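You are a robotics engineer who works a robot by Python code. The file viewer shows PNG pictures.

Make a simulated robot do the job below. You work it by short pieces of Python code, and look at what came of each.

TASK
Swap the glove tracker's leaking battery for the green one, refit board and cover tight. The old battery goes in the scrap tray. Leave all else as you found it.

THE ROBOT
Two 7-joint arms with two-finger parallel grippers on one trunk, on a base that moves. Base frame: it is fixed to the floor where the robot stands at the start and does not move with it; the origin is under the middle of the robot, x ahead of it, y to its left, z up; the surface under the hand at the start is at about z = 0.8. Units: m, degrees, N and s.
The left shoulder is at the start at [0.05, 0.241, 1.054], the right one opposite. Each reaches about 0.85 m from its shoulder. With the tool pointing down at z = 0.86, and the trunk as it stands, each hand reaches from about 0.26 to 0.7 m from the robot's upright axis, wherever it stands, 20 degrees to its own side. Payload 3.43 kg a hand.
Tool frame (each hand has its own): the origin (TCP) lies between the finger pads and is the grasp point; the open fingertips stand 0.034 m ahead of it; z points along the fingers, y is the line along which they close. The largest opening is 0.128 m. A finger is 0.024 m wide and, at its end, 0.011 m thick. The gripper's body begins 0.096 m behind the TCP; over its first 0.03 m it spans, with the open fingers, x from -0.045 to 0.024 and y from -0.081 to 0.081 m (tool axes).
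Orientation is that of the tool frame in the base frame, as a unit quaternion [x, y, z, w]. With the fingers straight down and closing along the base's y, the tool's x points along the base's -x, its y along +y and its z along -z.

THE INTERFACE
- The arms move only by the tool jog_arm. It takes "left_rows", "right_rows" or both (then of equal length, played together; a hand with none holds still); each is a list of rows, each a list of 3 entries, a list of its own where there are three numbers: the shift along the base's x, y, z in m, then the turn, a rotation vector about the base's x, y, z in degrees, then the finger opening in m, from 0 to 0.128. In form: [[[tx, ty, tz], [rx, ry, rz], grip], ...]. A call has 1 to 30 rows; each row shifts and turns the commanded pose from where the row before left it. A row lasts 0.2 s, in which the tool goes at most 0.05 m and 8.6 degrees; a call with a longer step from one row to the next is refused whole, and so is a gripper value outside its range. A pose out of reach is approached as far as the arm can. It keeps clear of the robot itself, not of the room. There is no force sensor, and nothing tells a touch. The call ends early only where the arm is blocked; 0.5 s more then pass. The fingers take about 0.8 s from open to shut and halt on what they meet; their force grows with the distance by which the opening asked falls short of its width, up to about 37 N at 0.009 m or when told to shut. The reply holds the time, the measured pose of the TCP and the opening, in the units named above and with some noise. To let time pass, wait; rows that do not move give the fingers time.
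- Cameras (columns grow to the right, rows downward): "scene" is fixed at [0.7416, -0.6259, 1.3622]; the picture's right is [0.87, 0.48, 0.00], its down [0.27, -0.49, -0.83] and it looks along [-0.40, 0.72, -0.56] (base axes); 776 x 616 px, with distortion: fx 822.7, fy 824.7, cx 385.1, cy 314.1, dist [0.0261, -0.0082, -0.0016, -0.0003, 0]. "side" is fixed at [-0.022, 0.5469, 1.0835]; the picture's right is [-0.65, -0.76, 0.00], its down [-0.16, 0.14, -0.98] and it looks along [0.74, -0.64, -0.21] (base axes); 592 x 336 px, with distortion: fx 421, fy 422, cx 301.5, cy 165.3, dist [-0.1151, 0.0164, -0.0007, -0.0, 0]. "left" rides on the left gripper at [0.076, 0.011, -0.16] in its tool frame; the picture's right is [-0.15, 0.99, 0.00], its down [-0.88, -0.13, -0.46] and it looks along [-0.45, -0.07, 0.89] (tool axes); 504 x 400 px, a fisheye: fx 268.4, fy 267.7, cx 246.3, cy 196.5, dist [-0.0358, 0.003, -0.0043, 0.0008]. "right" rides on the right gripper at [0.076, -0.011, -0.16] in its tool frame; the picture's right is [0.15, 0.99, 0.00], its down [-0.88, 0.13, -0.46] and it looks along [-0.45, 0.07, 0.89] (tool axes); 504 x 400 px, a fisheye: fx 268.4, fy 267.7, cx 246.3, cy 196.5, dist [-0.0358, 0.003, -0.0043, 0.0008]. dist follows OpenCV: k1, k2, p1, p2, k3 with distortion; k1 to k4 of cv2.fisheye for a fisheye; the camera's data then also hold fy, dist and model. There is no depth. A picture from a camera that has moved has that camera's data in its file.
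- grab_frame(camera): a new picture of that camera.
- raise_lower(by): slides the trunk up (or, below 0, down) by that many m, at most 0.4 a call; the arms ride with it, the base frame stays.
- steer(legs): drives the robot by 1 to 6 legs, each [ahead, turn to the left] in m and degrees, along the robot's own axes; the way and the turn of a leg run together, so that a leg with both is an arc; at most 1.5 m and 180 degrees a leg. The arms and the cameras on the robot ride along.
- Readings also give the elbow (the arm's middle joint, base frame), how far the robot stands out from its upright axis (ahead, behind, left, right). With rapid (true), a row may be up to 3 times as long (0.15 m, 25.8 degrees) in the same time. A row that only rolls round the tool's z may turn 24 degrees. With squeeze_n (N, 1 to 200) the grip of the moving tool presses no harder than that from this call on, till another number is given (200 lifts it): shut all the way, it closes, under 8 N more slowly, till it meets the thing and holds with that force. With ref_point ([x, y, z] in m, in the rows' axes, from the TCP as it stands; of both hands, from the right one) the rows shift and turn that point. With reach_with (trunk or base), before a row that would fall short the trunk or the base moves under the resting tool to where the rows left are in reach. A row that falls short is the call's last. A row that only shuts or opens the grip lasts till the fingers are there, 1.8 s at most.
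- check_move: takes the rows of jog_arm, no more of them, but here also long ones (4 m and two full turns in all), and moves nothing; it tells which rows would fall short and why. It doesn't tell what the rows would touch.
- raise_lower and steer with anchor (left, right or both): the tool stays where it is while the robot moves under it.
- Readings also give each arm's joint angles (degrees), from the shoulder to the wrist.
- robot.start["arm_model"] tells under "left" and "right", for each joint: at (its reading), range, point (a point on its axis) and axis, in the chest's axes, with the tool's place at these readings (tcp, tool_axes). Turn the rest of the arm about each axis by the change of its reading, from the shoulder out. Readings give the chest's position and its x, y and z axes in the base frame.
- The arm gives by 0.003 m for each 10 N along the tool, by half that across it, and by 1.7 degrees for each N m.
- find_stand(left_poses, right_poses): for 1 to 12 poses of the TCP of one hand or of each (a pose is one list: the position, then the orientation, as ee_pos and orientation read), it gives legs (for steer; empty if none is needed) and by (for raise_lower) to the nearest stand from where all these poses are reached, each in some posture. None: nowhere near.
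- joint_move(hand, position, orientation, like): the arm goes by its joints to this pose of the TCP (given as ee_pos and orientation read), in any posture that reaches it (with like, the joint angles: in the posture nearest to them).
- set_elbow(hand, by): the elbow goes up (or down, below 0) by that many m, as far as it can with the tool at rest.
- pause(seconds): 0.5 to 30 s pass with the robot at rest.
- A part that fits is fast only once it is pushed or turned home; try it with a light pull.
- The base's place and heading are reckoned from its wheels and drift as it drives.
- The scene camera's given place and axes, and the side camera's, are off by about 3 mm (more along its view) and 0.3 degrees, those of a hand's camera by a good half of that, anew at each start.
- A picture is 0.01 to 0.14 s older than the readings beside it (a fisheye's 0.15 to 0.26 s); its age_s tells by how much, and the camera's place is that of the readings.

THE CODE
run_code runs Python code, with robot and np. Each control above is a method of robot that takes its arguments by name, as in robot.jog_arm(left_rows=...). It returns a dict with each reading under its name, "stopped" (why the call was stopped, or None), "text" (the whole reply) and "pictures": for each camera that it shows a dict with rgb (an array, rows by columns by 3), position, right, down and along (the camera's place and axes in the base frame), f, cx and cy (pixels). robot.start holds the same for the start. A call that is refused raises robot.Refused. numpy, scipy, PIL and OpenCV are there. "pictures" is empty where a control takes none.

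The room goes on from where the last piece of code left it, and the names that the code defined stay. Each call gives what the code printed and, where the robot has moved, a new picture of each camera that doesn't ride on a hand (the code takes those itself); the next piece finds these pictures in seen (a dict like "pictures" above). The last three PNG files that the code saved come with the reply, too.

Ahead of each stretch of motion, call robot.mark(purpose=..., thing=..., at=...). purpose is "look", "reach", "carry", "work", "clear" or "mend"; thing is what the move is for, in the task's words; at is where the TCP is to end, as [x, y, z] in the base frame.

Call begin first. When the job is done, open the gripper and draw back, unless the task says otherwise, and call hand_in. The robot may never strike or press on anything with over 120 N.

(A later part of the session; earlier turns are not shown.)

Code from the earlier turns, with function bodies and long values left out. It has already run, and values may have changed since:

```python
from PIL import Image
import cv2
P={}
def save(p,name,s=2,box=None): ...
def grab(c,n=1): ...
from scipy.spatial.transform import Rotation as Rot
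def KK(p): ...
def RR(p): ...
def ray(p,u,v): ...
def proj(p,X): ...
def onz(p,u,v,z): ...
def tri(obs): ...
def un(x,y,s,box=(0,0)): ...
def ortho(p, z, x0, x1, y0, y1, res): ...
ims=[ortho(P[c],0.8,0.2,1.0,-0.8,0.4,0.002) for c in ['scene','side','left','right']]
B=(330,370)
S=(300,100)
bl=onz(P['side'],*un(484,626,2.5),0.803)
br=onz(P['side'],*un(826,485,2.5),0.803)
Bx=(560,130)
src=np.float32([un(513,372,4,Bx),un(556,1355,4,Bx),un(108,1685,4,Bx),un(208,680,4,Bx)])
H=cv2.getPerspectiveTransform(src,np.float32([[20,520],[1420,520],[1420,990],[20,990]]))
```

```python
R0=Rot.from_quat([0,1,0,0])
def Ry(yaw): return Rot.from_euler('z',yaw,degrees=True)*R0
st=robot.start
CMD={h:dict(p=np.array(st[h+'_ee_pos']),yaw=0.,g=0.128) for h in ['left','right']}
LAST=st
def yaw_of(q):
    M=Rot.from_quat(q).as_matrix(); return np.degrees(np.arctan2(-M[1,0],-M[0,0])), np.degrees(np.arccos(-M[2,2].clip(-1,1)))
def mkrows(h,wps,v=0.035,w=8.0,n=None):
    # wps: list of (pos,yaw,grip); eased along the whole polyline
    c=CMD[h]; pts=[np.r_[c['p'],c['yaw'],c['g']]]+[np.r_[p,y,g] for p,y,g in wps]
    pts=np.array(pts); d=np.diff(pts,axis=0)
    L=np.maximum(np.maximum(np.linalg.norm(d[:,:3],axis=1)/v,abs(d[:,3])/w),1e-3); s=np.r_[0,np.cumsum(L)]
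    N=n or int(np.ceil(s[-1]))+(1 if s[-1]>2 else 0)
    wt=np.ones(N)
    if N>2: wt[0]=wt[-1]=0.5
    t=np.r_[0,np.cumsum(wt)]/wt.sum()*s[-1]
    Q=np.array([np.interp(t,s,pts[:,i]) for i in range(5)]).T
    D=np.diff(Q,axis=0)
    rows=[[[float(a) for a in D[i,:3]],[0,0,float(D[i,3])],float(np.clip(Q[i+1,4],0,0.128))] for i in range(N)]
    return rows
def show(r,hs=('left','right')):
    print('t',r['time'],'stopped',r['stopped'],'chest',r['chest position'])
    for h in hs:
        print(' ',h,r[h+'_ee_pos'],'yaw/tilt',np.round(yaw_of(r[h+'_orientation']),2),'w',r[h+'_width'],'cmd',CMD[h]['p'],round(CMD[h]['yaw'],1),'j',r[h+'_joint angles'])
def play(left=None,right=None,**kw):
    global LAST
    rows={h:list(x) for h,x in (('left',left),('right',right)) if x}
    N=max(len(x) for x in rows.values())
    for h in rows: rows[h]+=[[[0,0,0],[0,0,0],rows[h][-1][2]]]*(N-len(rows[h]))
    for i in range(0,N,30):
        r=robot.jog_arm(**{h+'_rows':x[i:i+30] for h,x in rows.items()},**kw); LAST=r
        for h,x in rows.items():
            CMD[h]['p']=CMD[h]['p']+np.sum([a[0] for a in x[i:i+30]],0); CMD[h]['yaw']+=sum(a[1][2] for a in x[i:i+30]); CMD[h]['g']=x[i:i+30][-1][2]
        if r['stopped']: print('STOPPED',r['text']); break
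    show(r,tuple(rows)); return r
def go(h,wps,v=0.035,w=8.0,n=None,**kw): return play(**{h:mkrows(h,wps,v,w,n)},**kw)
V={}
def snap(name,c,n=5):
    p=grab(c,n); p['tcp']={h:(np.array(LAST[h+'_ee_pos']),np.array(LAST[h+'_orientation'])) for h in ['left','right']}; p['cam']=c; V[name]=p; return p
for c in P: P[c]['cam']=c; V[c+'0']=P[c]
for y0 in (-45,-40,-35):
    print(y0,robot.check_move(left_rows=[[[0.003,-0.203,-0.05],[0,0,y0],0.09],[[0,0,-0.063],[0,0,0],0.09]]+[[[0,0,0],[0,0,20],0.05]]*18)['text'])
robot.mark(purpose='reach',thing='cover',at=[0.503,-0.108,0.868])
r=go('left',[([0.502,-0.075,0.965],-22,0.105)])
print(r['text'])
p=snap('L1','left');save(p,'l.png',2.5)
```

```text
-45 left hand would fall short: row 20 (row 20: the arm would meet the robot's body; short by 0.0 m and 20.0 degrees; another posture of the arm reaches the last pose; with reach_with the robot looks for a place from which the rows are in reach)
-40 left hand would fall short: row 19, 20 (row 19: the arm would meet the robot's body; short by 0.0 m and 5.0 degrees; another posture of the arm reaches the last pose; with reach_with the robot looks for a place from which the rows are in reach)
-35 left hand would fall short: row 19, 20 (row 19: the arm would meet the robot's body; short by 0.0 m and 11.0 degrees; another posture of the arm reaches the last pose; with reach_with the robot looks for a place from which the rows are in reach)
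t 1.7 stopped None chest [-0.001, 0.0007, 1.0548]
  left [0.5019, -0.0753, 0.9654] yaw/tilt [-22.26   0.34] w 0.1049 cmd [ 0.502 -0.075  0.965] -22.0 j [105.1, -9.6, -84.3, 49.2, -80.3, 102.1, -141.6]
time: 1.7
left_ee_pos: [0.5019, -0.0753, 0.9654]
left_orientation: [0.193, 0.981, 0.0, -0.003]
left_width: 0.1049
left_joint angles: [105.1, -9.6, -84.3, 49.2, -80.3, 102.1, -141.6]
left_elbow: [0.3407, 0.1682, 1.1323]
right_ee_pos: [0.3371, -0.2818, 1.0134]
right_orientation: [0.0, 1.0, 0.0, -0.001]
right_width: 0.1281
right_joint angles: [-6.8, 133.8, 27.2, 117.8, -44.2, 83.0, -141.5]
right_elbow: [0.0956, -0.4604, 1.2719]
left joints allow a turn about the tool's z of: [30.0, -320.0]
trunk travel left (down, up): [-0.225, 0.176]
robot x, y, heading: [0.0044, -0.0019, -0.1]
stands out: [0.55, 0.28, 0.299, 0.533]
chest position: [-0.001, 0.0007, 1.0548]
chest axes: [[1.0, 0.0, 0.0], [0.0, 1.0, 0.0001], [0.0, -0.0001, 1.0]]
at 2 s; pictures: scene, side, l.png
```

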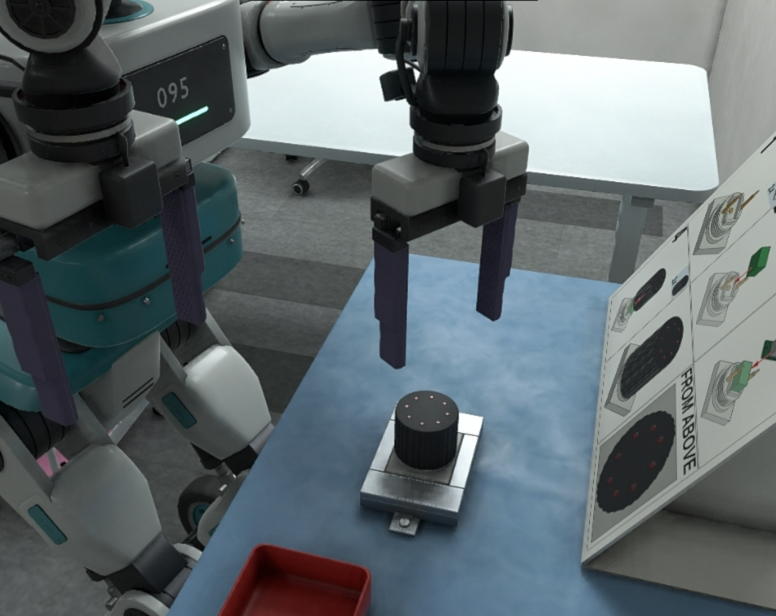

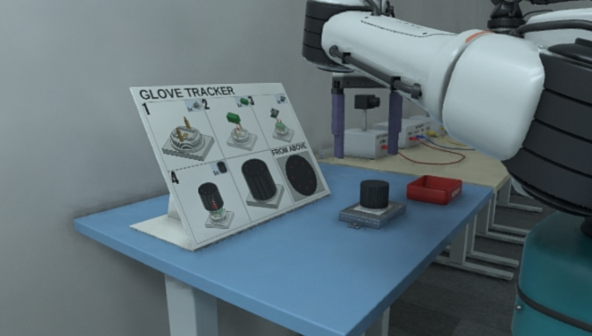

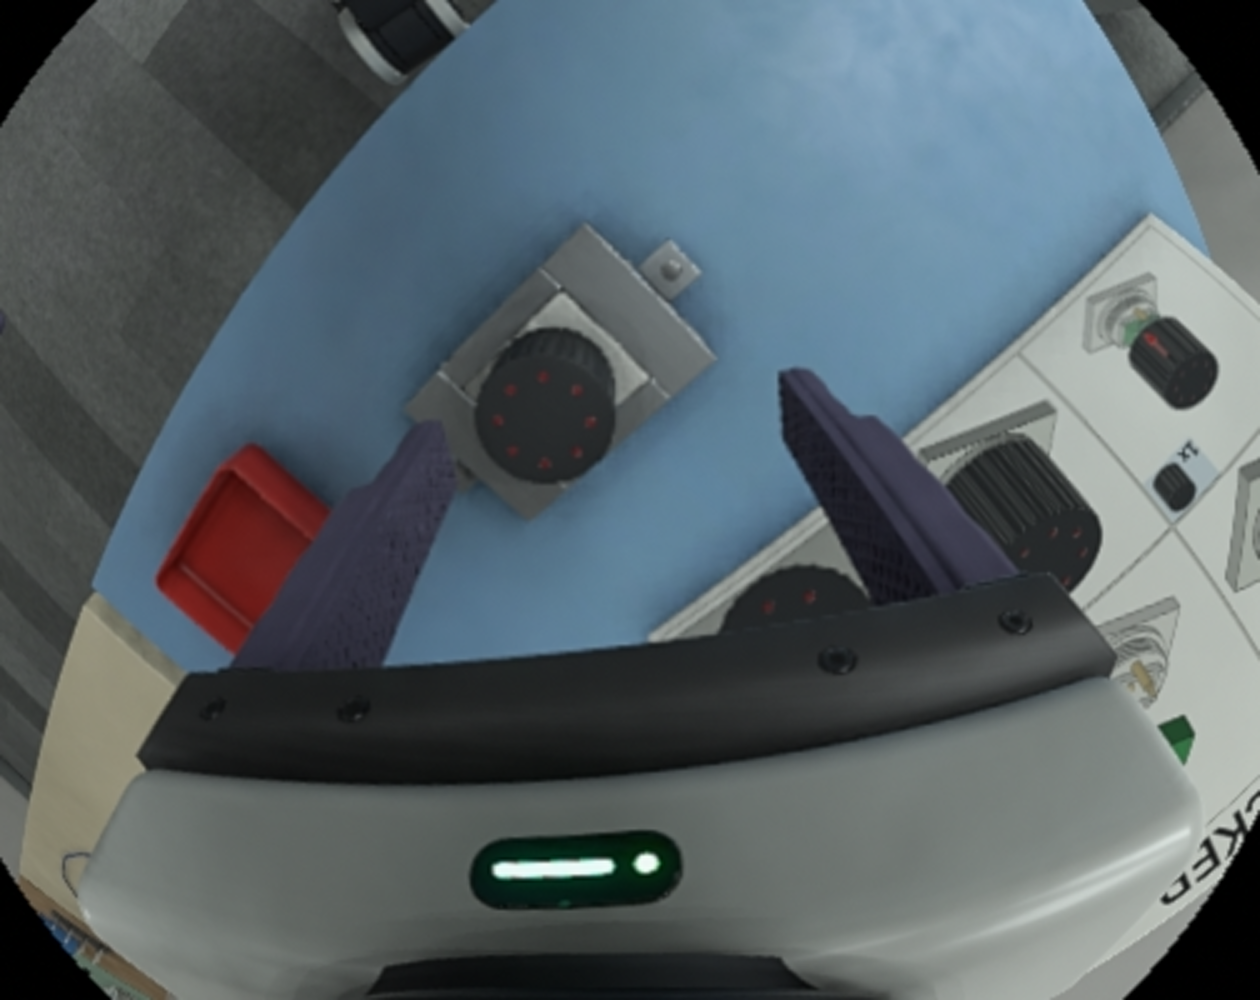

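```python
p=snap('side1','side',10);save(p,'s.png',6,(290,80,520,220));save(p,'s2.png',8,(130,80,335,200))
p=snap('R1','right');save(p,'r.png',3)
p=snap('scene1','scene',6)
```

```text
at 2 s; pictures: s.png, s2.png, r.png
```

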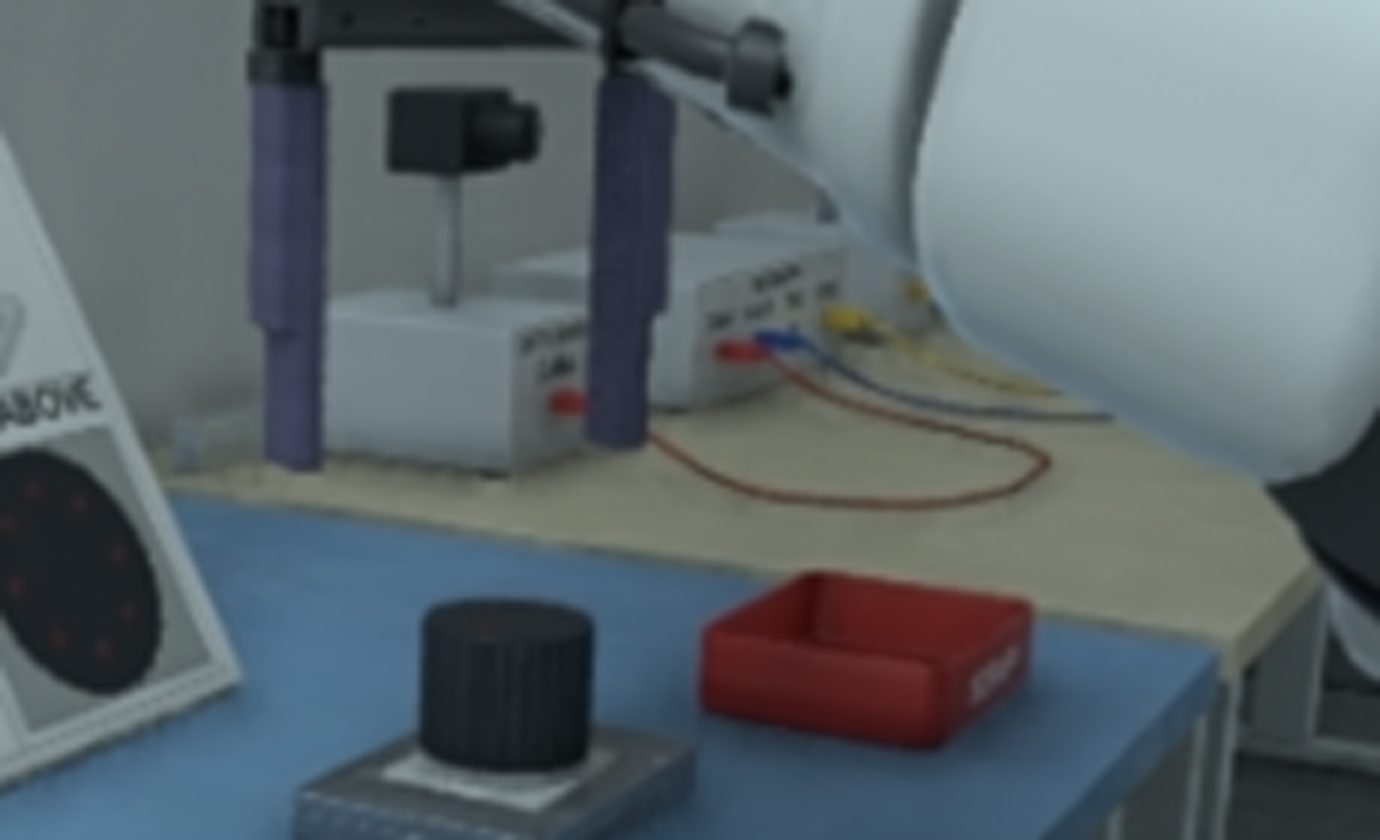

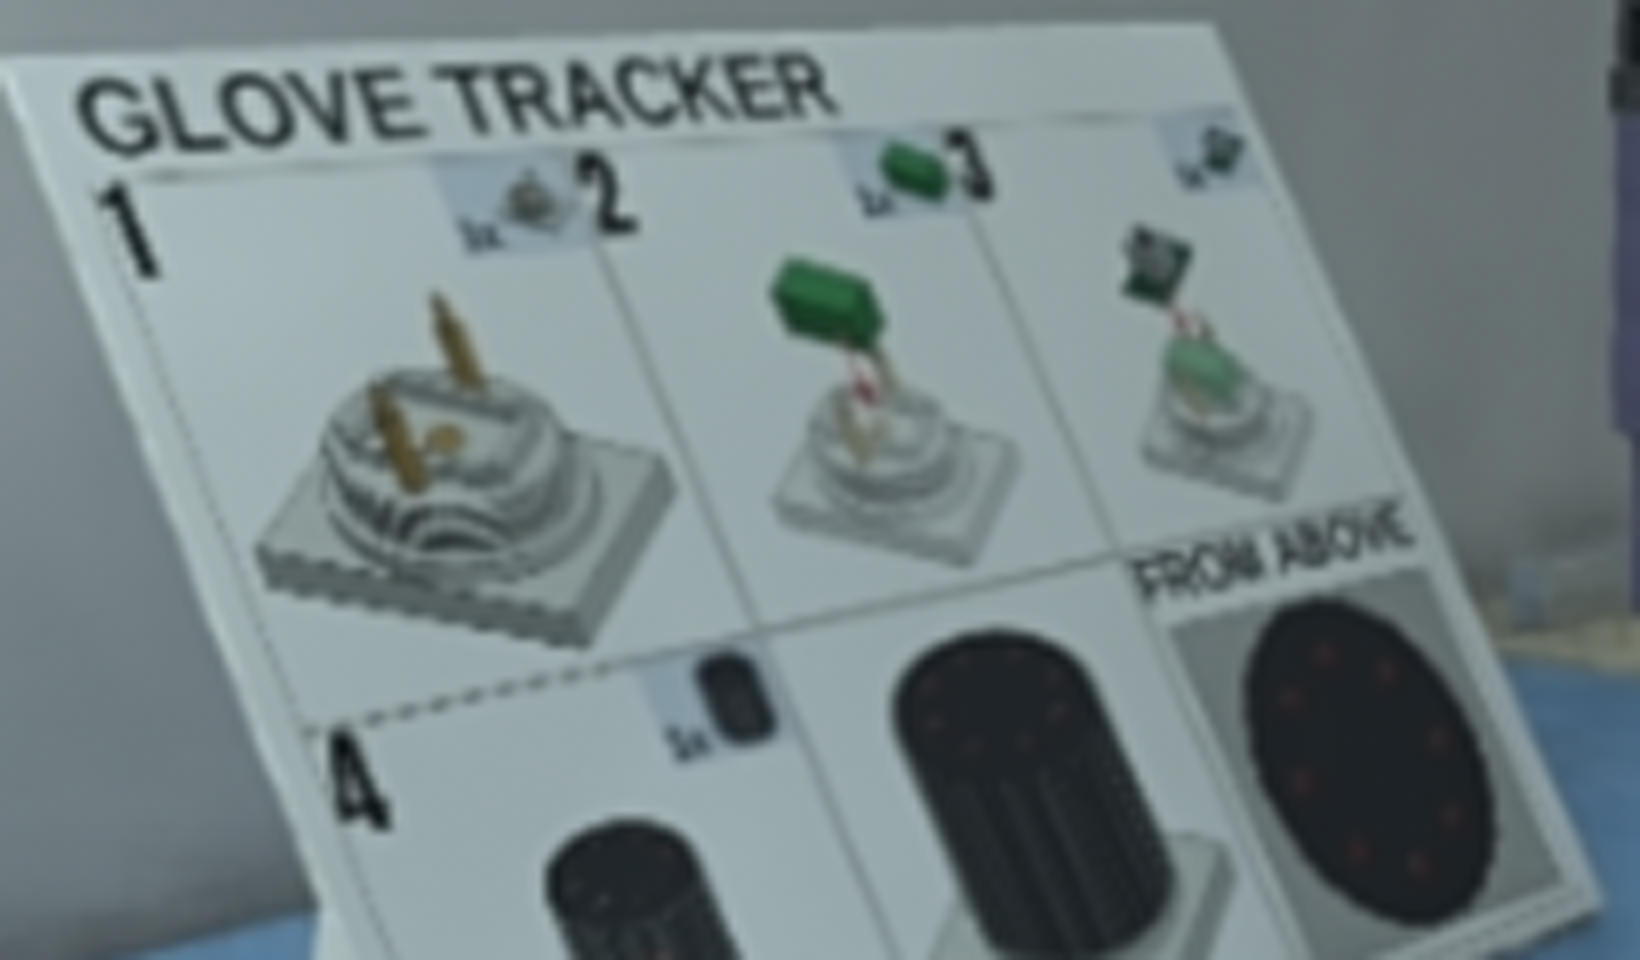

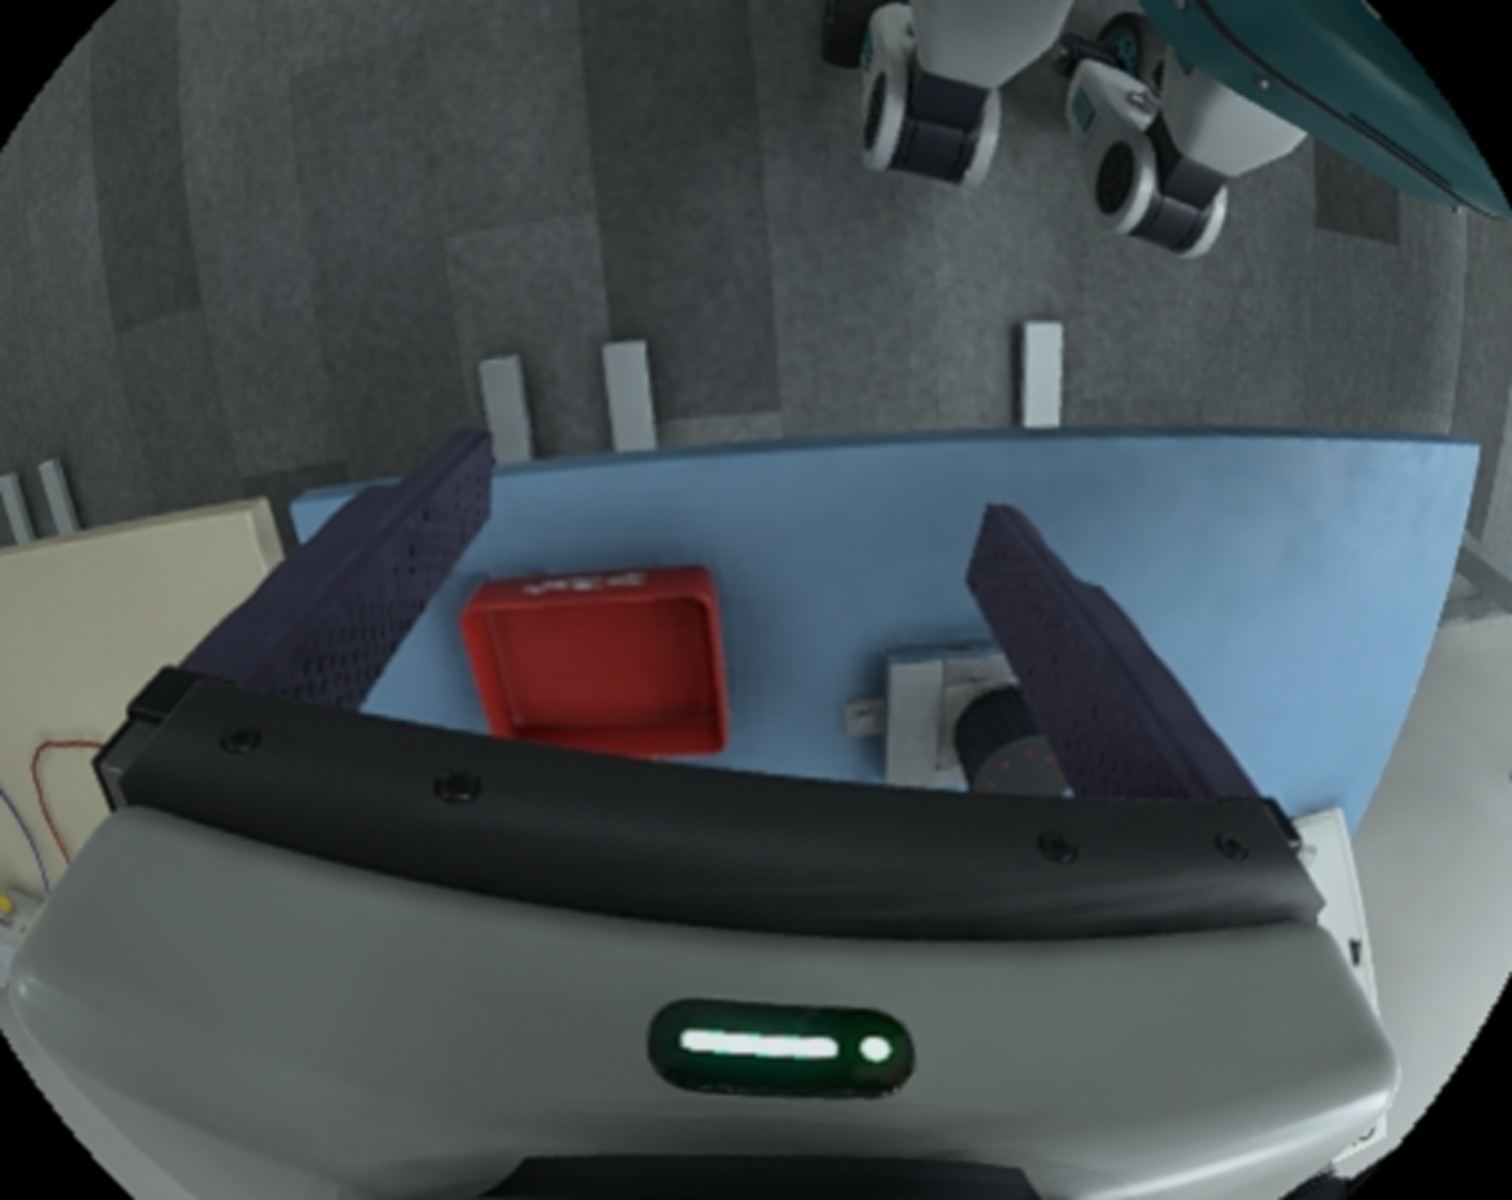

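```python
save(V['L1'],'l.png',7,(0,260,140,400))
save(V['left0'],'l2.png',7,(0,220,140,400))
save(V['scene1'],'a.png',2.5,(220,0,776,260))
```

```text
at 2 s; pictures: l.png, l2.png, a.png
```

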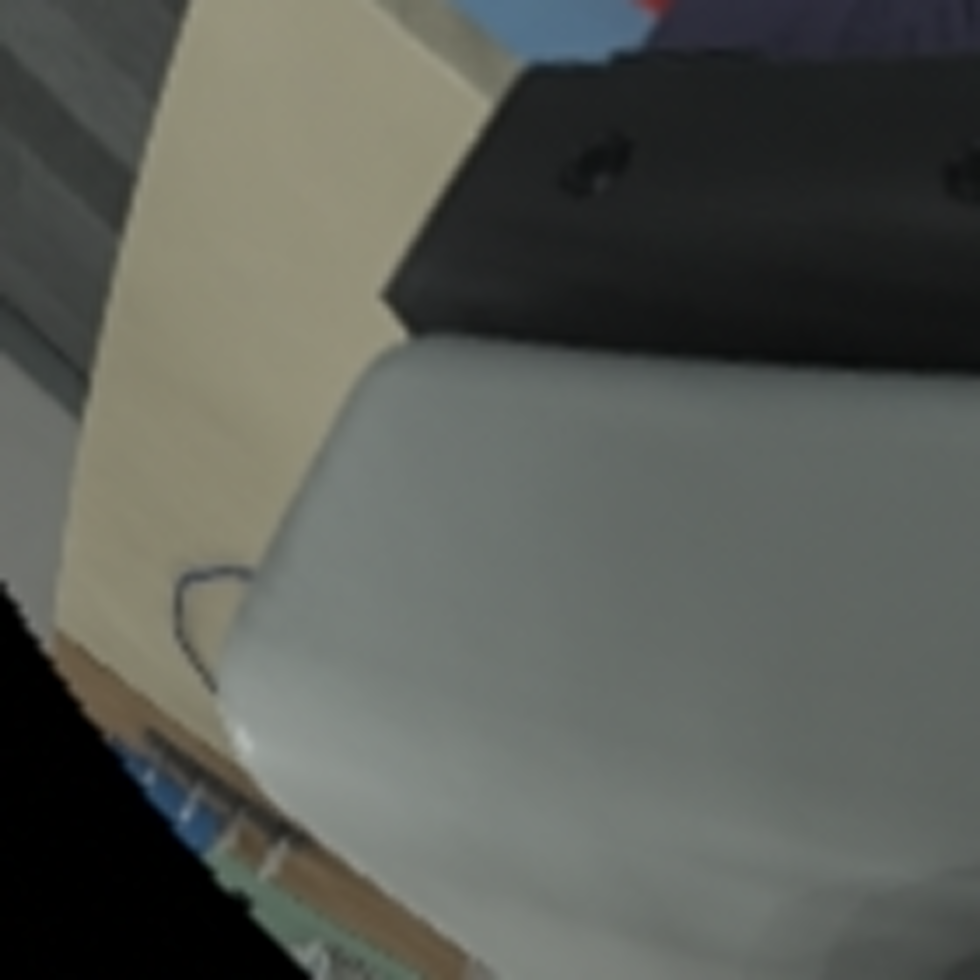

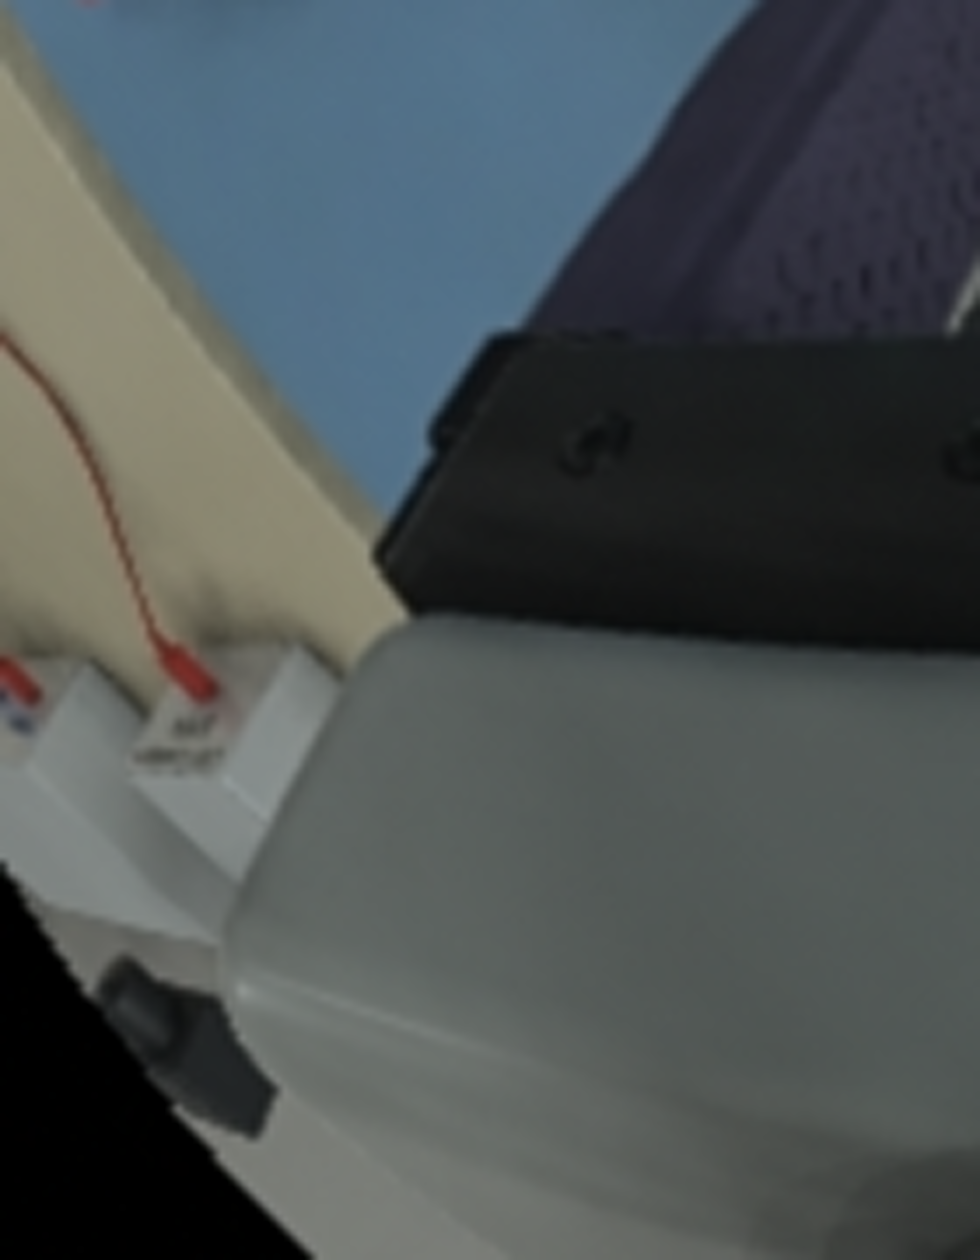

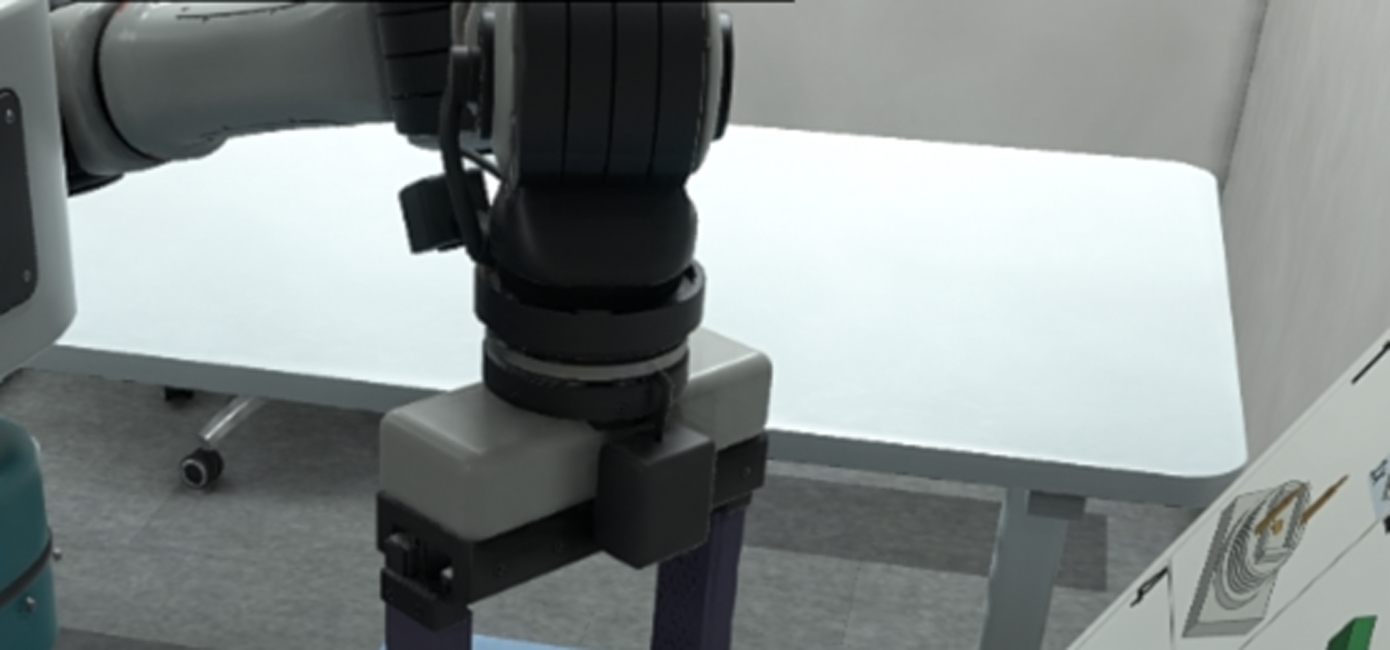

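```python
CMD['left']['R']=Ry(CMD['left']['yaw']);CMD['right']['R']=Ry(0)
def Rt(yaw,pitch): return Rot.from_euler('z',yaw,degrees=True)*Rot.from_euler('y',-pitch,degrees=True)*R0
def mkrowsR(h,wps,v=0.04,w=7.5,n=None):
    c=CMD[h]; Ps=[c['p']]+[np.array(p,float) for p,_,_ in wps]; Rs=[c['R']]+[r for _,r,_ in wps]; G=[c['g']]+[g for _,_,g in wps]
    rv=[(Rs[i+1]*Rs[i].inv()).as_rotvec() for i in range(len(wps))]
    L=np.array([max(np.linalg.norm(Ps[i+1]-Ps[i])/v,np.degrees(np.linalg.norm(rv[i]))/w,1e-3) for i in range(len(wps))]); s=np.r_[0,np.cumsum(L)]
    N=n or int(np.ceil(s[-1]))+(1 if s[-1]>2 else 0)
    wt=np.ones(N)
    if N>2: wt[0]=wt[-1]=0.5
    t=np.r_[0,np.cumsum(wt)]/wt.sum()*s[-1]; out=[]
    for a in t:
        i=min(np.searchsorted(s,a,side='right')-1,len(wps)-1); f=(a-s[i])/L[i]
        out.append((Ps[i]+f*(Ps[i+1]-Ps[i]),Rot.from_rotvec(f*rv[i])*Rs[i],G[i]+f*(G[i+1]-G[i])))
    return [[(b[0]-a[0]).tolist(),np.degrees((b[1]*a[1].inv()).as_rotvec()).tolist(),float(np.clip(b[2],0,0.128))] for a,b in zip(out,out[1:])]
def play(left=None,right=None,**kw):
    global LAST
    rows={h:list(x) for h,x in (('left',left),('right',right)) if x}
    N=max(len(x) for x in rows.values())
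    for h in rows: rows[h]+=[[[0,0,0],[0,0,0],rows[h][-1][2]]]*(N-len(rows[h]))
    for i in range(0,N,30):
        r=robot.jog_arm(**{h+'_rows':x[i:i+30] for h,x in rows.items()},**kw); LAST=r
        for h,x in rows.items():
            for a in x[i:i+30]:
                c=CMD[h]; c['p']=c['p']+a[0]; c['yaw']+=a[1][2]; c['R']=Rot.from_rotvec(np.radians(a[1]))*c['R']; c['g']=a[2]
        if r['stopped']: print('STOPPED',r['text']); break
    show(r,tuple(rows)); return r
rows=mkrowsR('right',[([0.60,-0.50,1.20],Rt(-55,45),0.128)])
t=robot.check_move(right_rows=rows)['text'];print(t)
if 'short' not in t or 'no row' in t.lower():
    robot.mark(purpose='look',thing='green battery',at=[0.60,-0.50,1.20])
    play(right=rows); p=snap('R2','right',8); save(p,'r.png',3)
```

```text
every row is in reach
t 4.4 stopped None chest [0.0003, 0.0001, 1.0543]
  right [0.5977, -0.5021, 1.2002] yaw/tilt [-55.25  44.91] w 0.1281 cmd [ 0.6 -0.5  1.2] -52.1 j [-39.0, 146.3, 50.9, 52.3, -94.1, 88.3, -121.3]
at 4 s; pictures: scene, side, r.png
```

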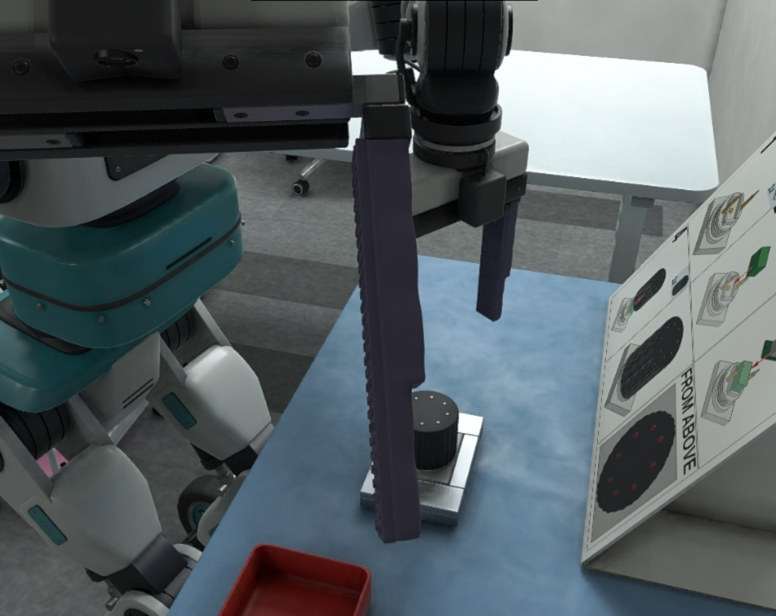

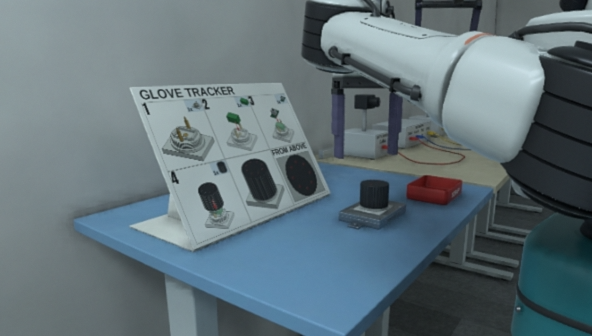

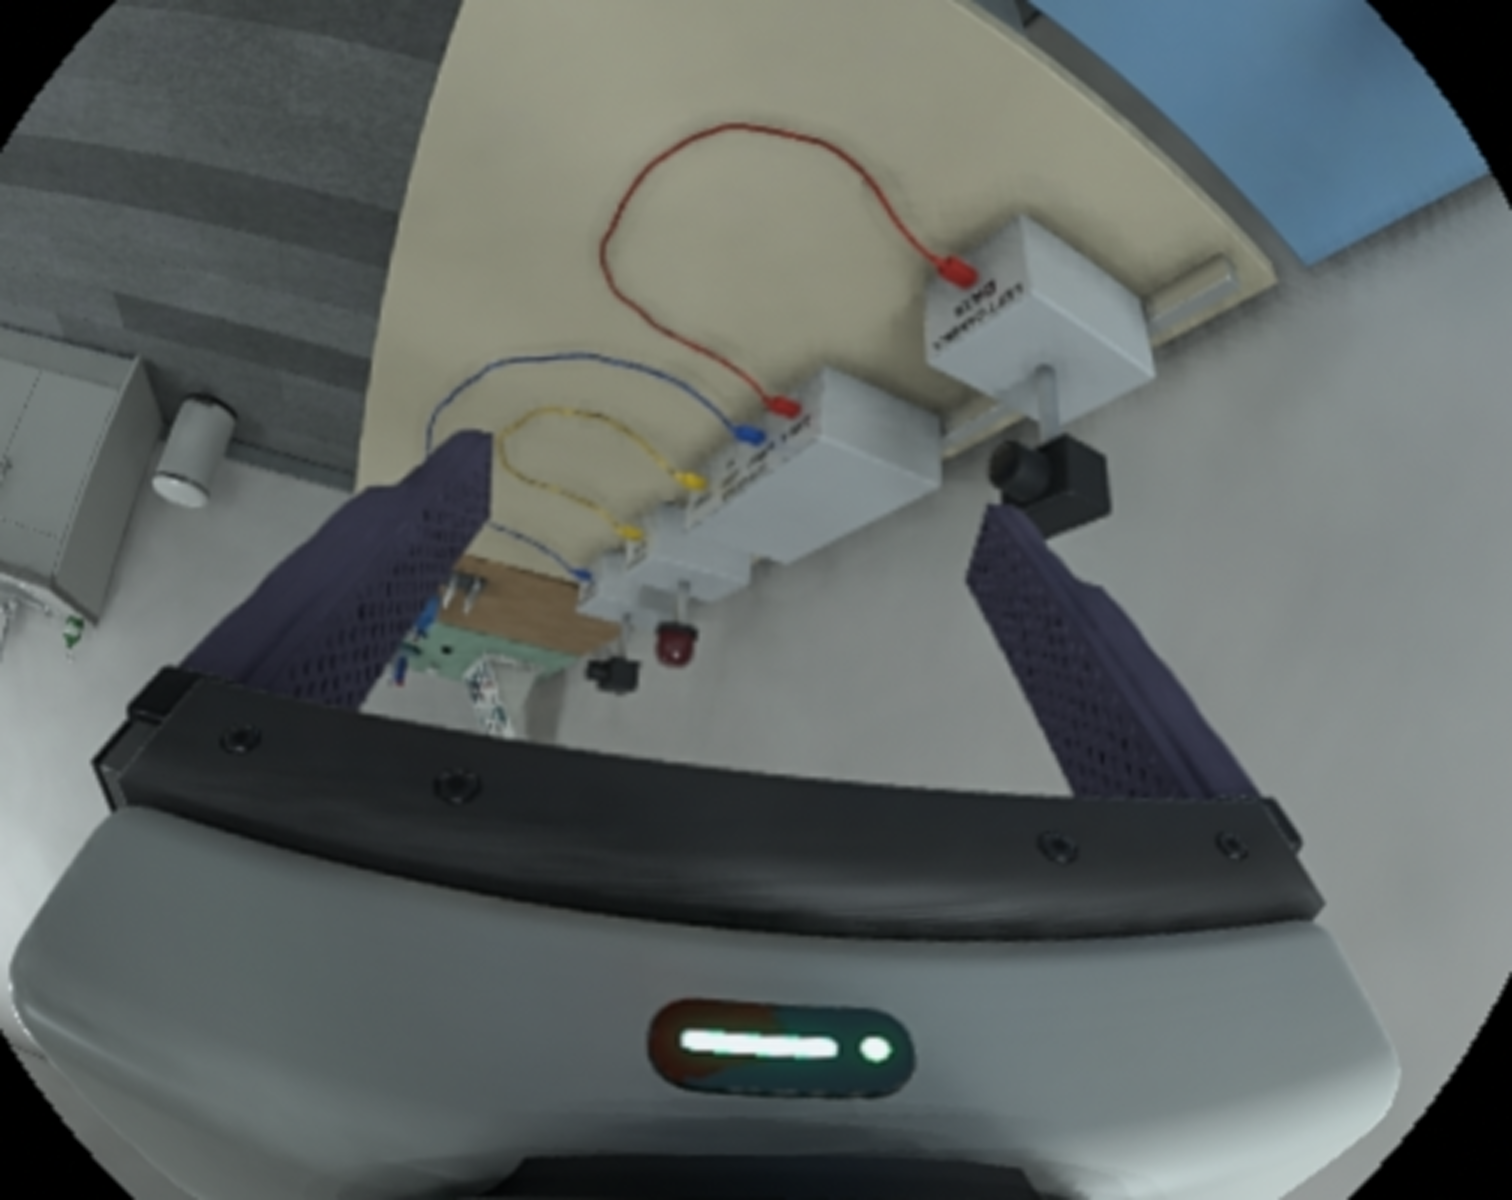

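```python
p=snap('R2','right',20)
save(p,'r.png',12,(115,170,225,260)); save(p,'r2.png',8,(0,90,110,240)); save(p,'r3.png',6,(330,0,504,130))
for nm,(x,y) in dict(brownfar=(500,640),brownnear=(520,570),green1=(445,650),greenfar=(450,675),beigecorner=(1275,280),bluecorner=(1310,265)).items(): print(nm,onz(p,*un(x,y,3),0.8))
print(onz(p,*un(200,400,3),0.0),onz(p,*un(140,360,3),0.0),onz(p,*un(350,490,3),0.0))
```

```text
brownfar [ 1.2924 -2.3456  0.8   ]
brownnear [ 1.0595 -1.7347  0.8   ]
green1 [ 1.2524 -2.6794  0.8   ]
greenfar [ 1.4261 -3.0976  0.8   ]
beigecorner [ 1.0769 -0.4176  0.8   ]
bluecorner [ 1.0723 -0.3799  0.8   ]
[ 0.2182 -3.4283  0.    ] [-0.0688 -3.2677  0.    ] [ 1.0049 -3.8106  0.    ]
at 4 s; pictures: r.png, r2.png, r3.png
```

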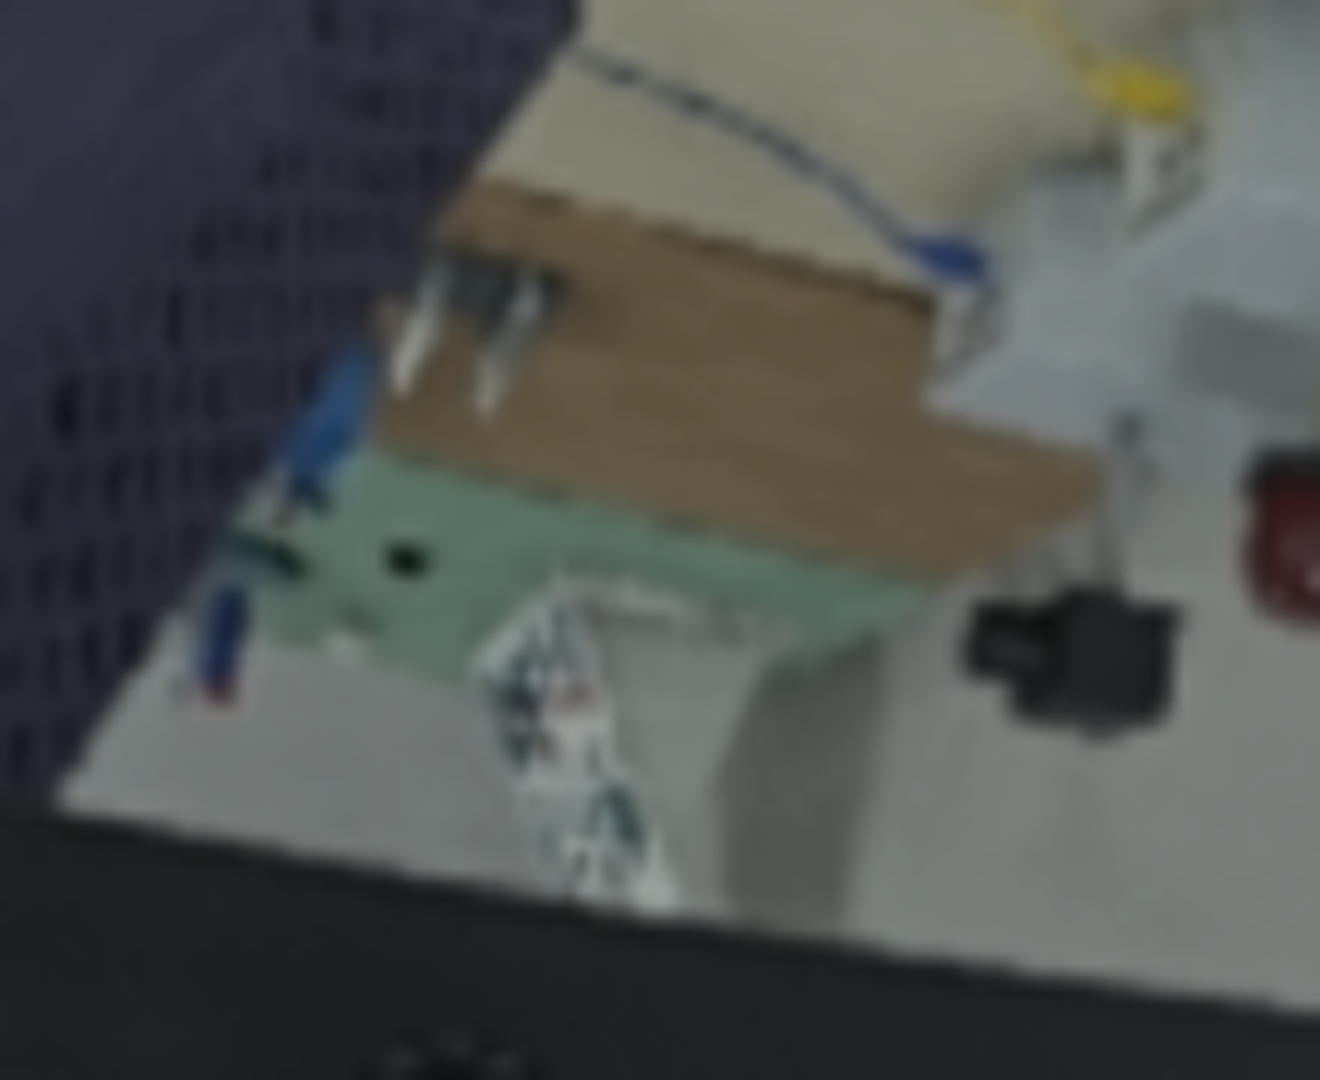

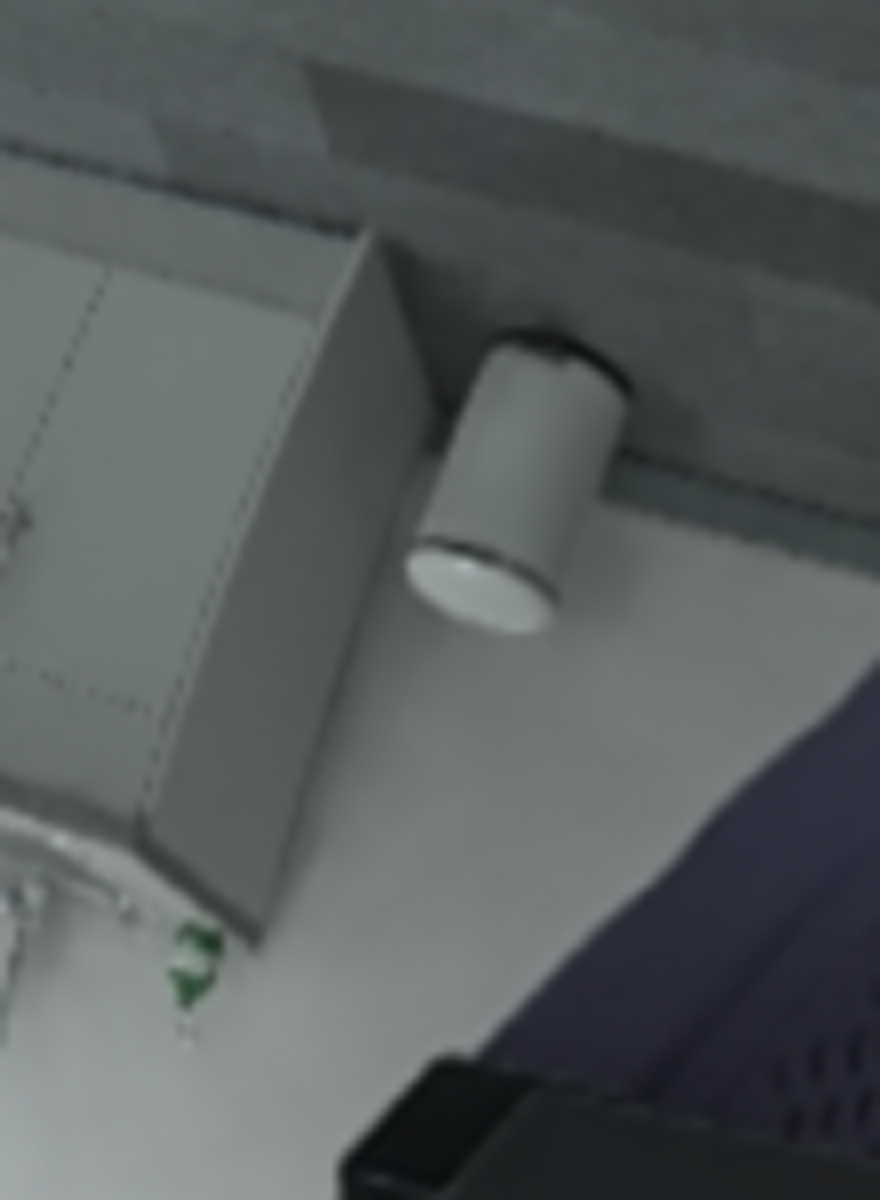

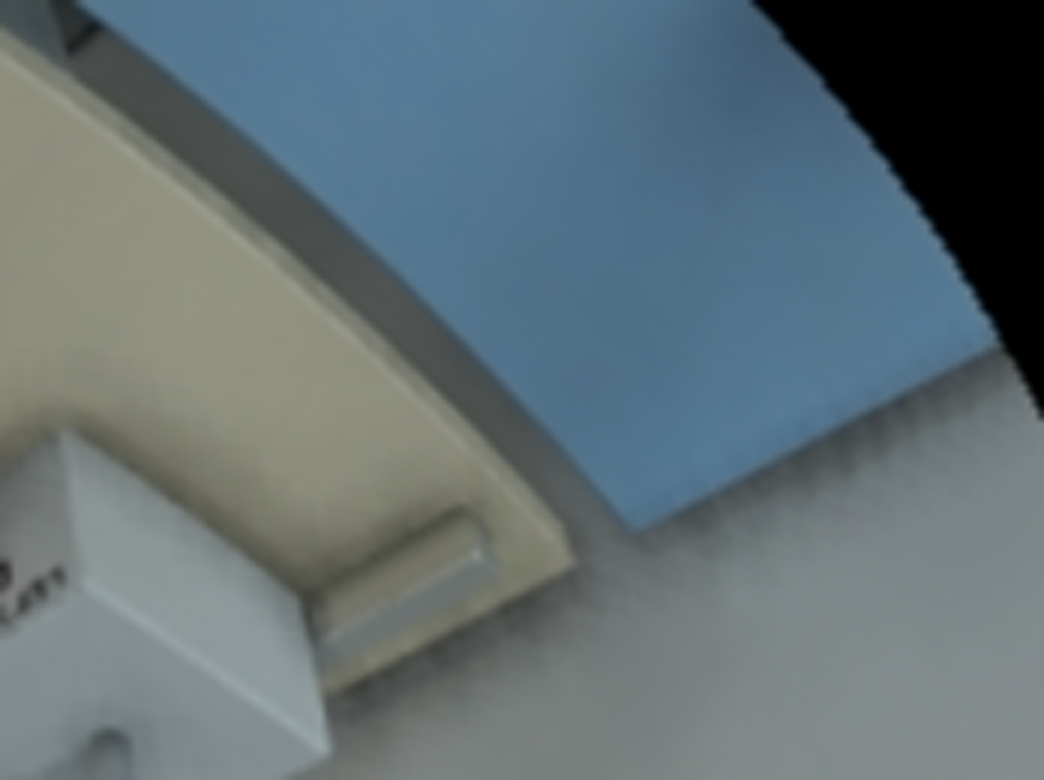

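```python
print(onz(V['R2'],*un(1370,30,3),0.8))
ims=[]
for c in ['scene0','side1','left0','L1','R1','R2']:
    im=ortho(V[c],0.8,0.2,1.15,-0.7,0.4,0.002).copy()
    poly=np.array([[0.261,0.222],[0.435,-0.527],[1.072,-0.38],[0.898,0.369]])
    cv2.polylines(im,[np.int32(np.c_[(0.4-poly[:,1])/0.002,(1.15-poly[:,0])/0.002])],True,(255,255,0),1)
    ims.append(im)
Image.fromarray(np.vstack([np.hstack(ims[:3]),np.hstack(ims[3:])])).save('o.png')
```

```text
[ 0.858 -0.253  0.8  ]
at 4 s; pictures: o.png
```

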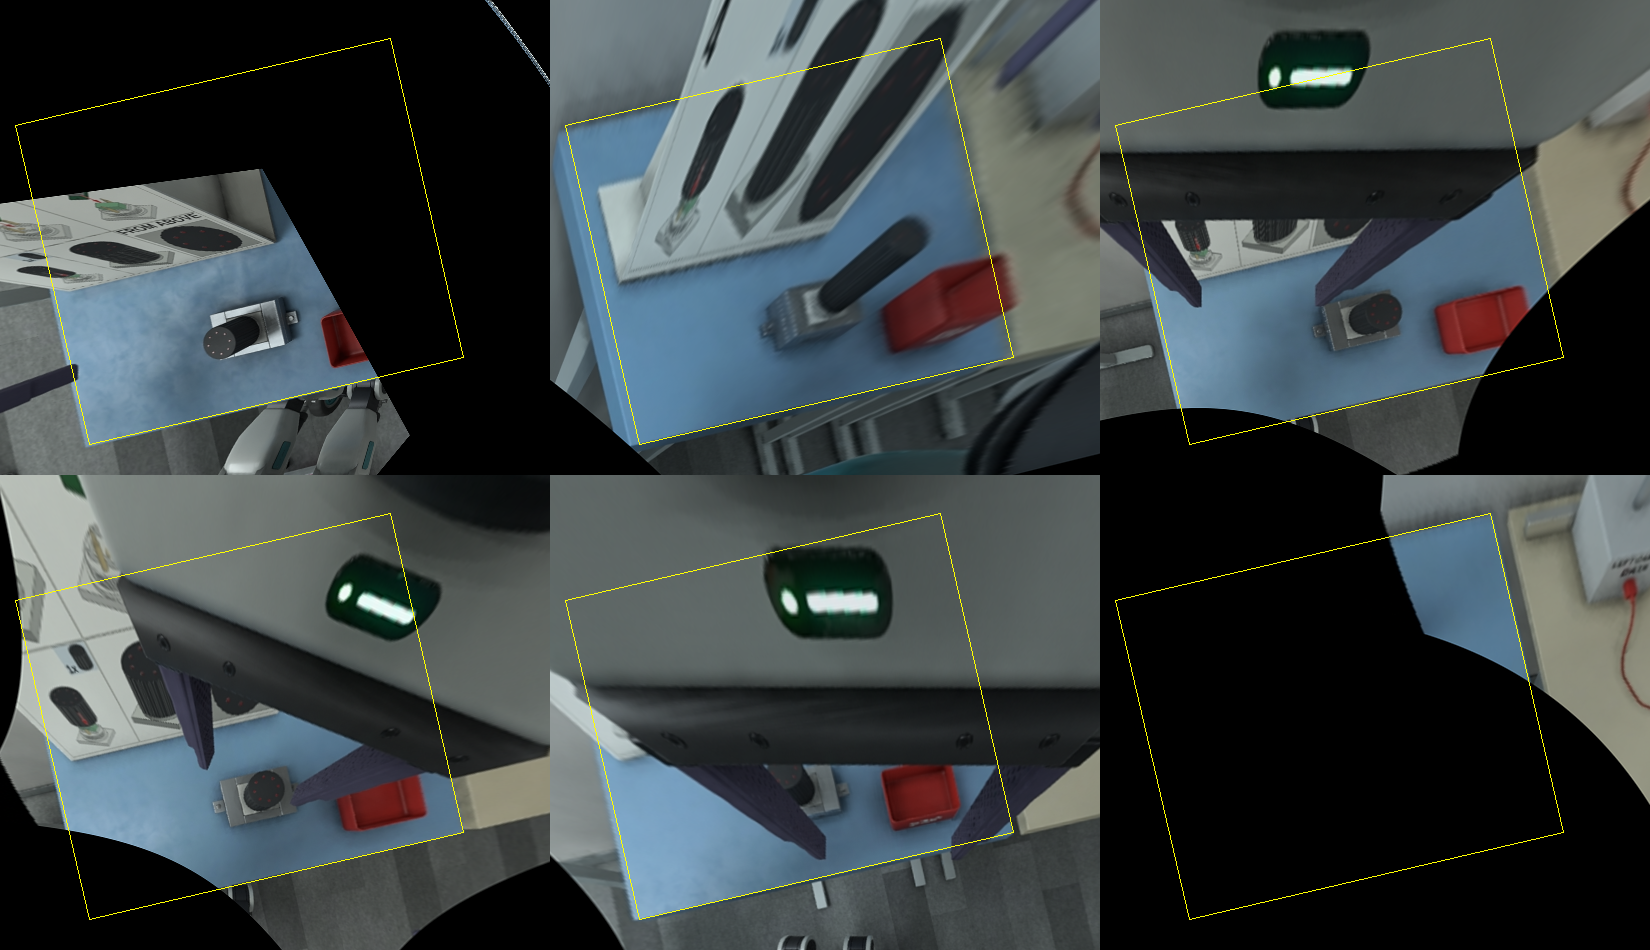

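```python
for pos,y,pt in [([0.70,-0.36,1.06],0,25),([0.70,-0.36,1.06],15,25),([0.72,-0.38,1.03],10,22),([0.68,-0.36,1.06],0,25)]:
    rows=mkrowsR('right',[(pos,Rt(y,pt),0.128)])
    print(pos,y,pt,robot.check_move(right_rows=rows)['text'])
print(tri([(V['side1'],*un(705,208,2.5))]+[(V['side1'],*un(705,208,2.5))]) if 0 else '')
# card plane from bottom edge and scene view of right edge
n=np.cross(ray(V['scene0'],*un(1164,1130,2)),ray(V['scene0'],*un(1551,868,2)))
d=ray(V['side1'],*un(705,208,2.5));o=V['side1']['position'];print('card top right',o+d*((V['scene0']['position']-o)@n)/(d@n))
```

```text
[0.7, -0.36, 1.06] 0 25 right hand would fall short: row 7, 8, 9 (row 7: joint 1, 2 at its end (1 is at the shoulder); short by 0.005 m and 1.0 degrees; another posture of the arm reaches the last pose; with reach_with the robot looks for a place from which the rows are in reach)
[0.7, -0.36, 1.06] 15 25 right hand would fall short: row 9, 10, 11 (row 9: joint 2, 7 at its end (1 is at the shoulder); short by 0.02 m and 6.0 degrees; the last pose is in reach with the trunk moved by 0.05 m; with reach_with the robot looks for a place from which the rows are in reach)
[0.72, -0.38, 1.03] 10 22 right hand would fall short: row 8, 9, 10, 11 (row 8: joint 1, 2 at its end (1 is at the shoulder); short by 0.018 m and 5.0 degrees; the last pose is in reach with the trunk moved by 0.1 m; with reach_with the robot looks for a place from which the rows are in reach)
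[0.68, -0.36, 1.06] 0 25 right hand would fall short: row 9 (row 9: joint 1, 2 at its end (1 is at the shoulder); short by 0.007 m and 2.0 degrees; another posture of the arm reaches the last pose; with reach_with the robot looks for a place from which the rows are in reach)

card top right [ 0.8231 -0.1175  1.0641]
at 4 s; pictures: scene, side
```

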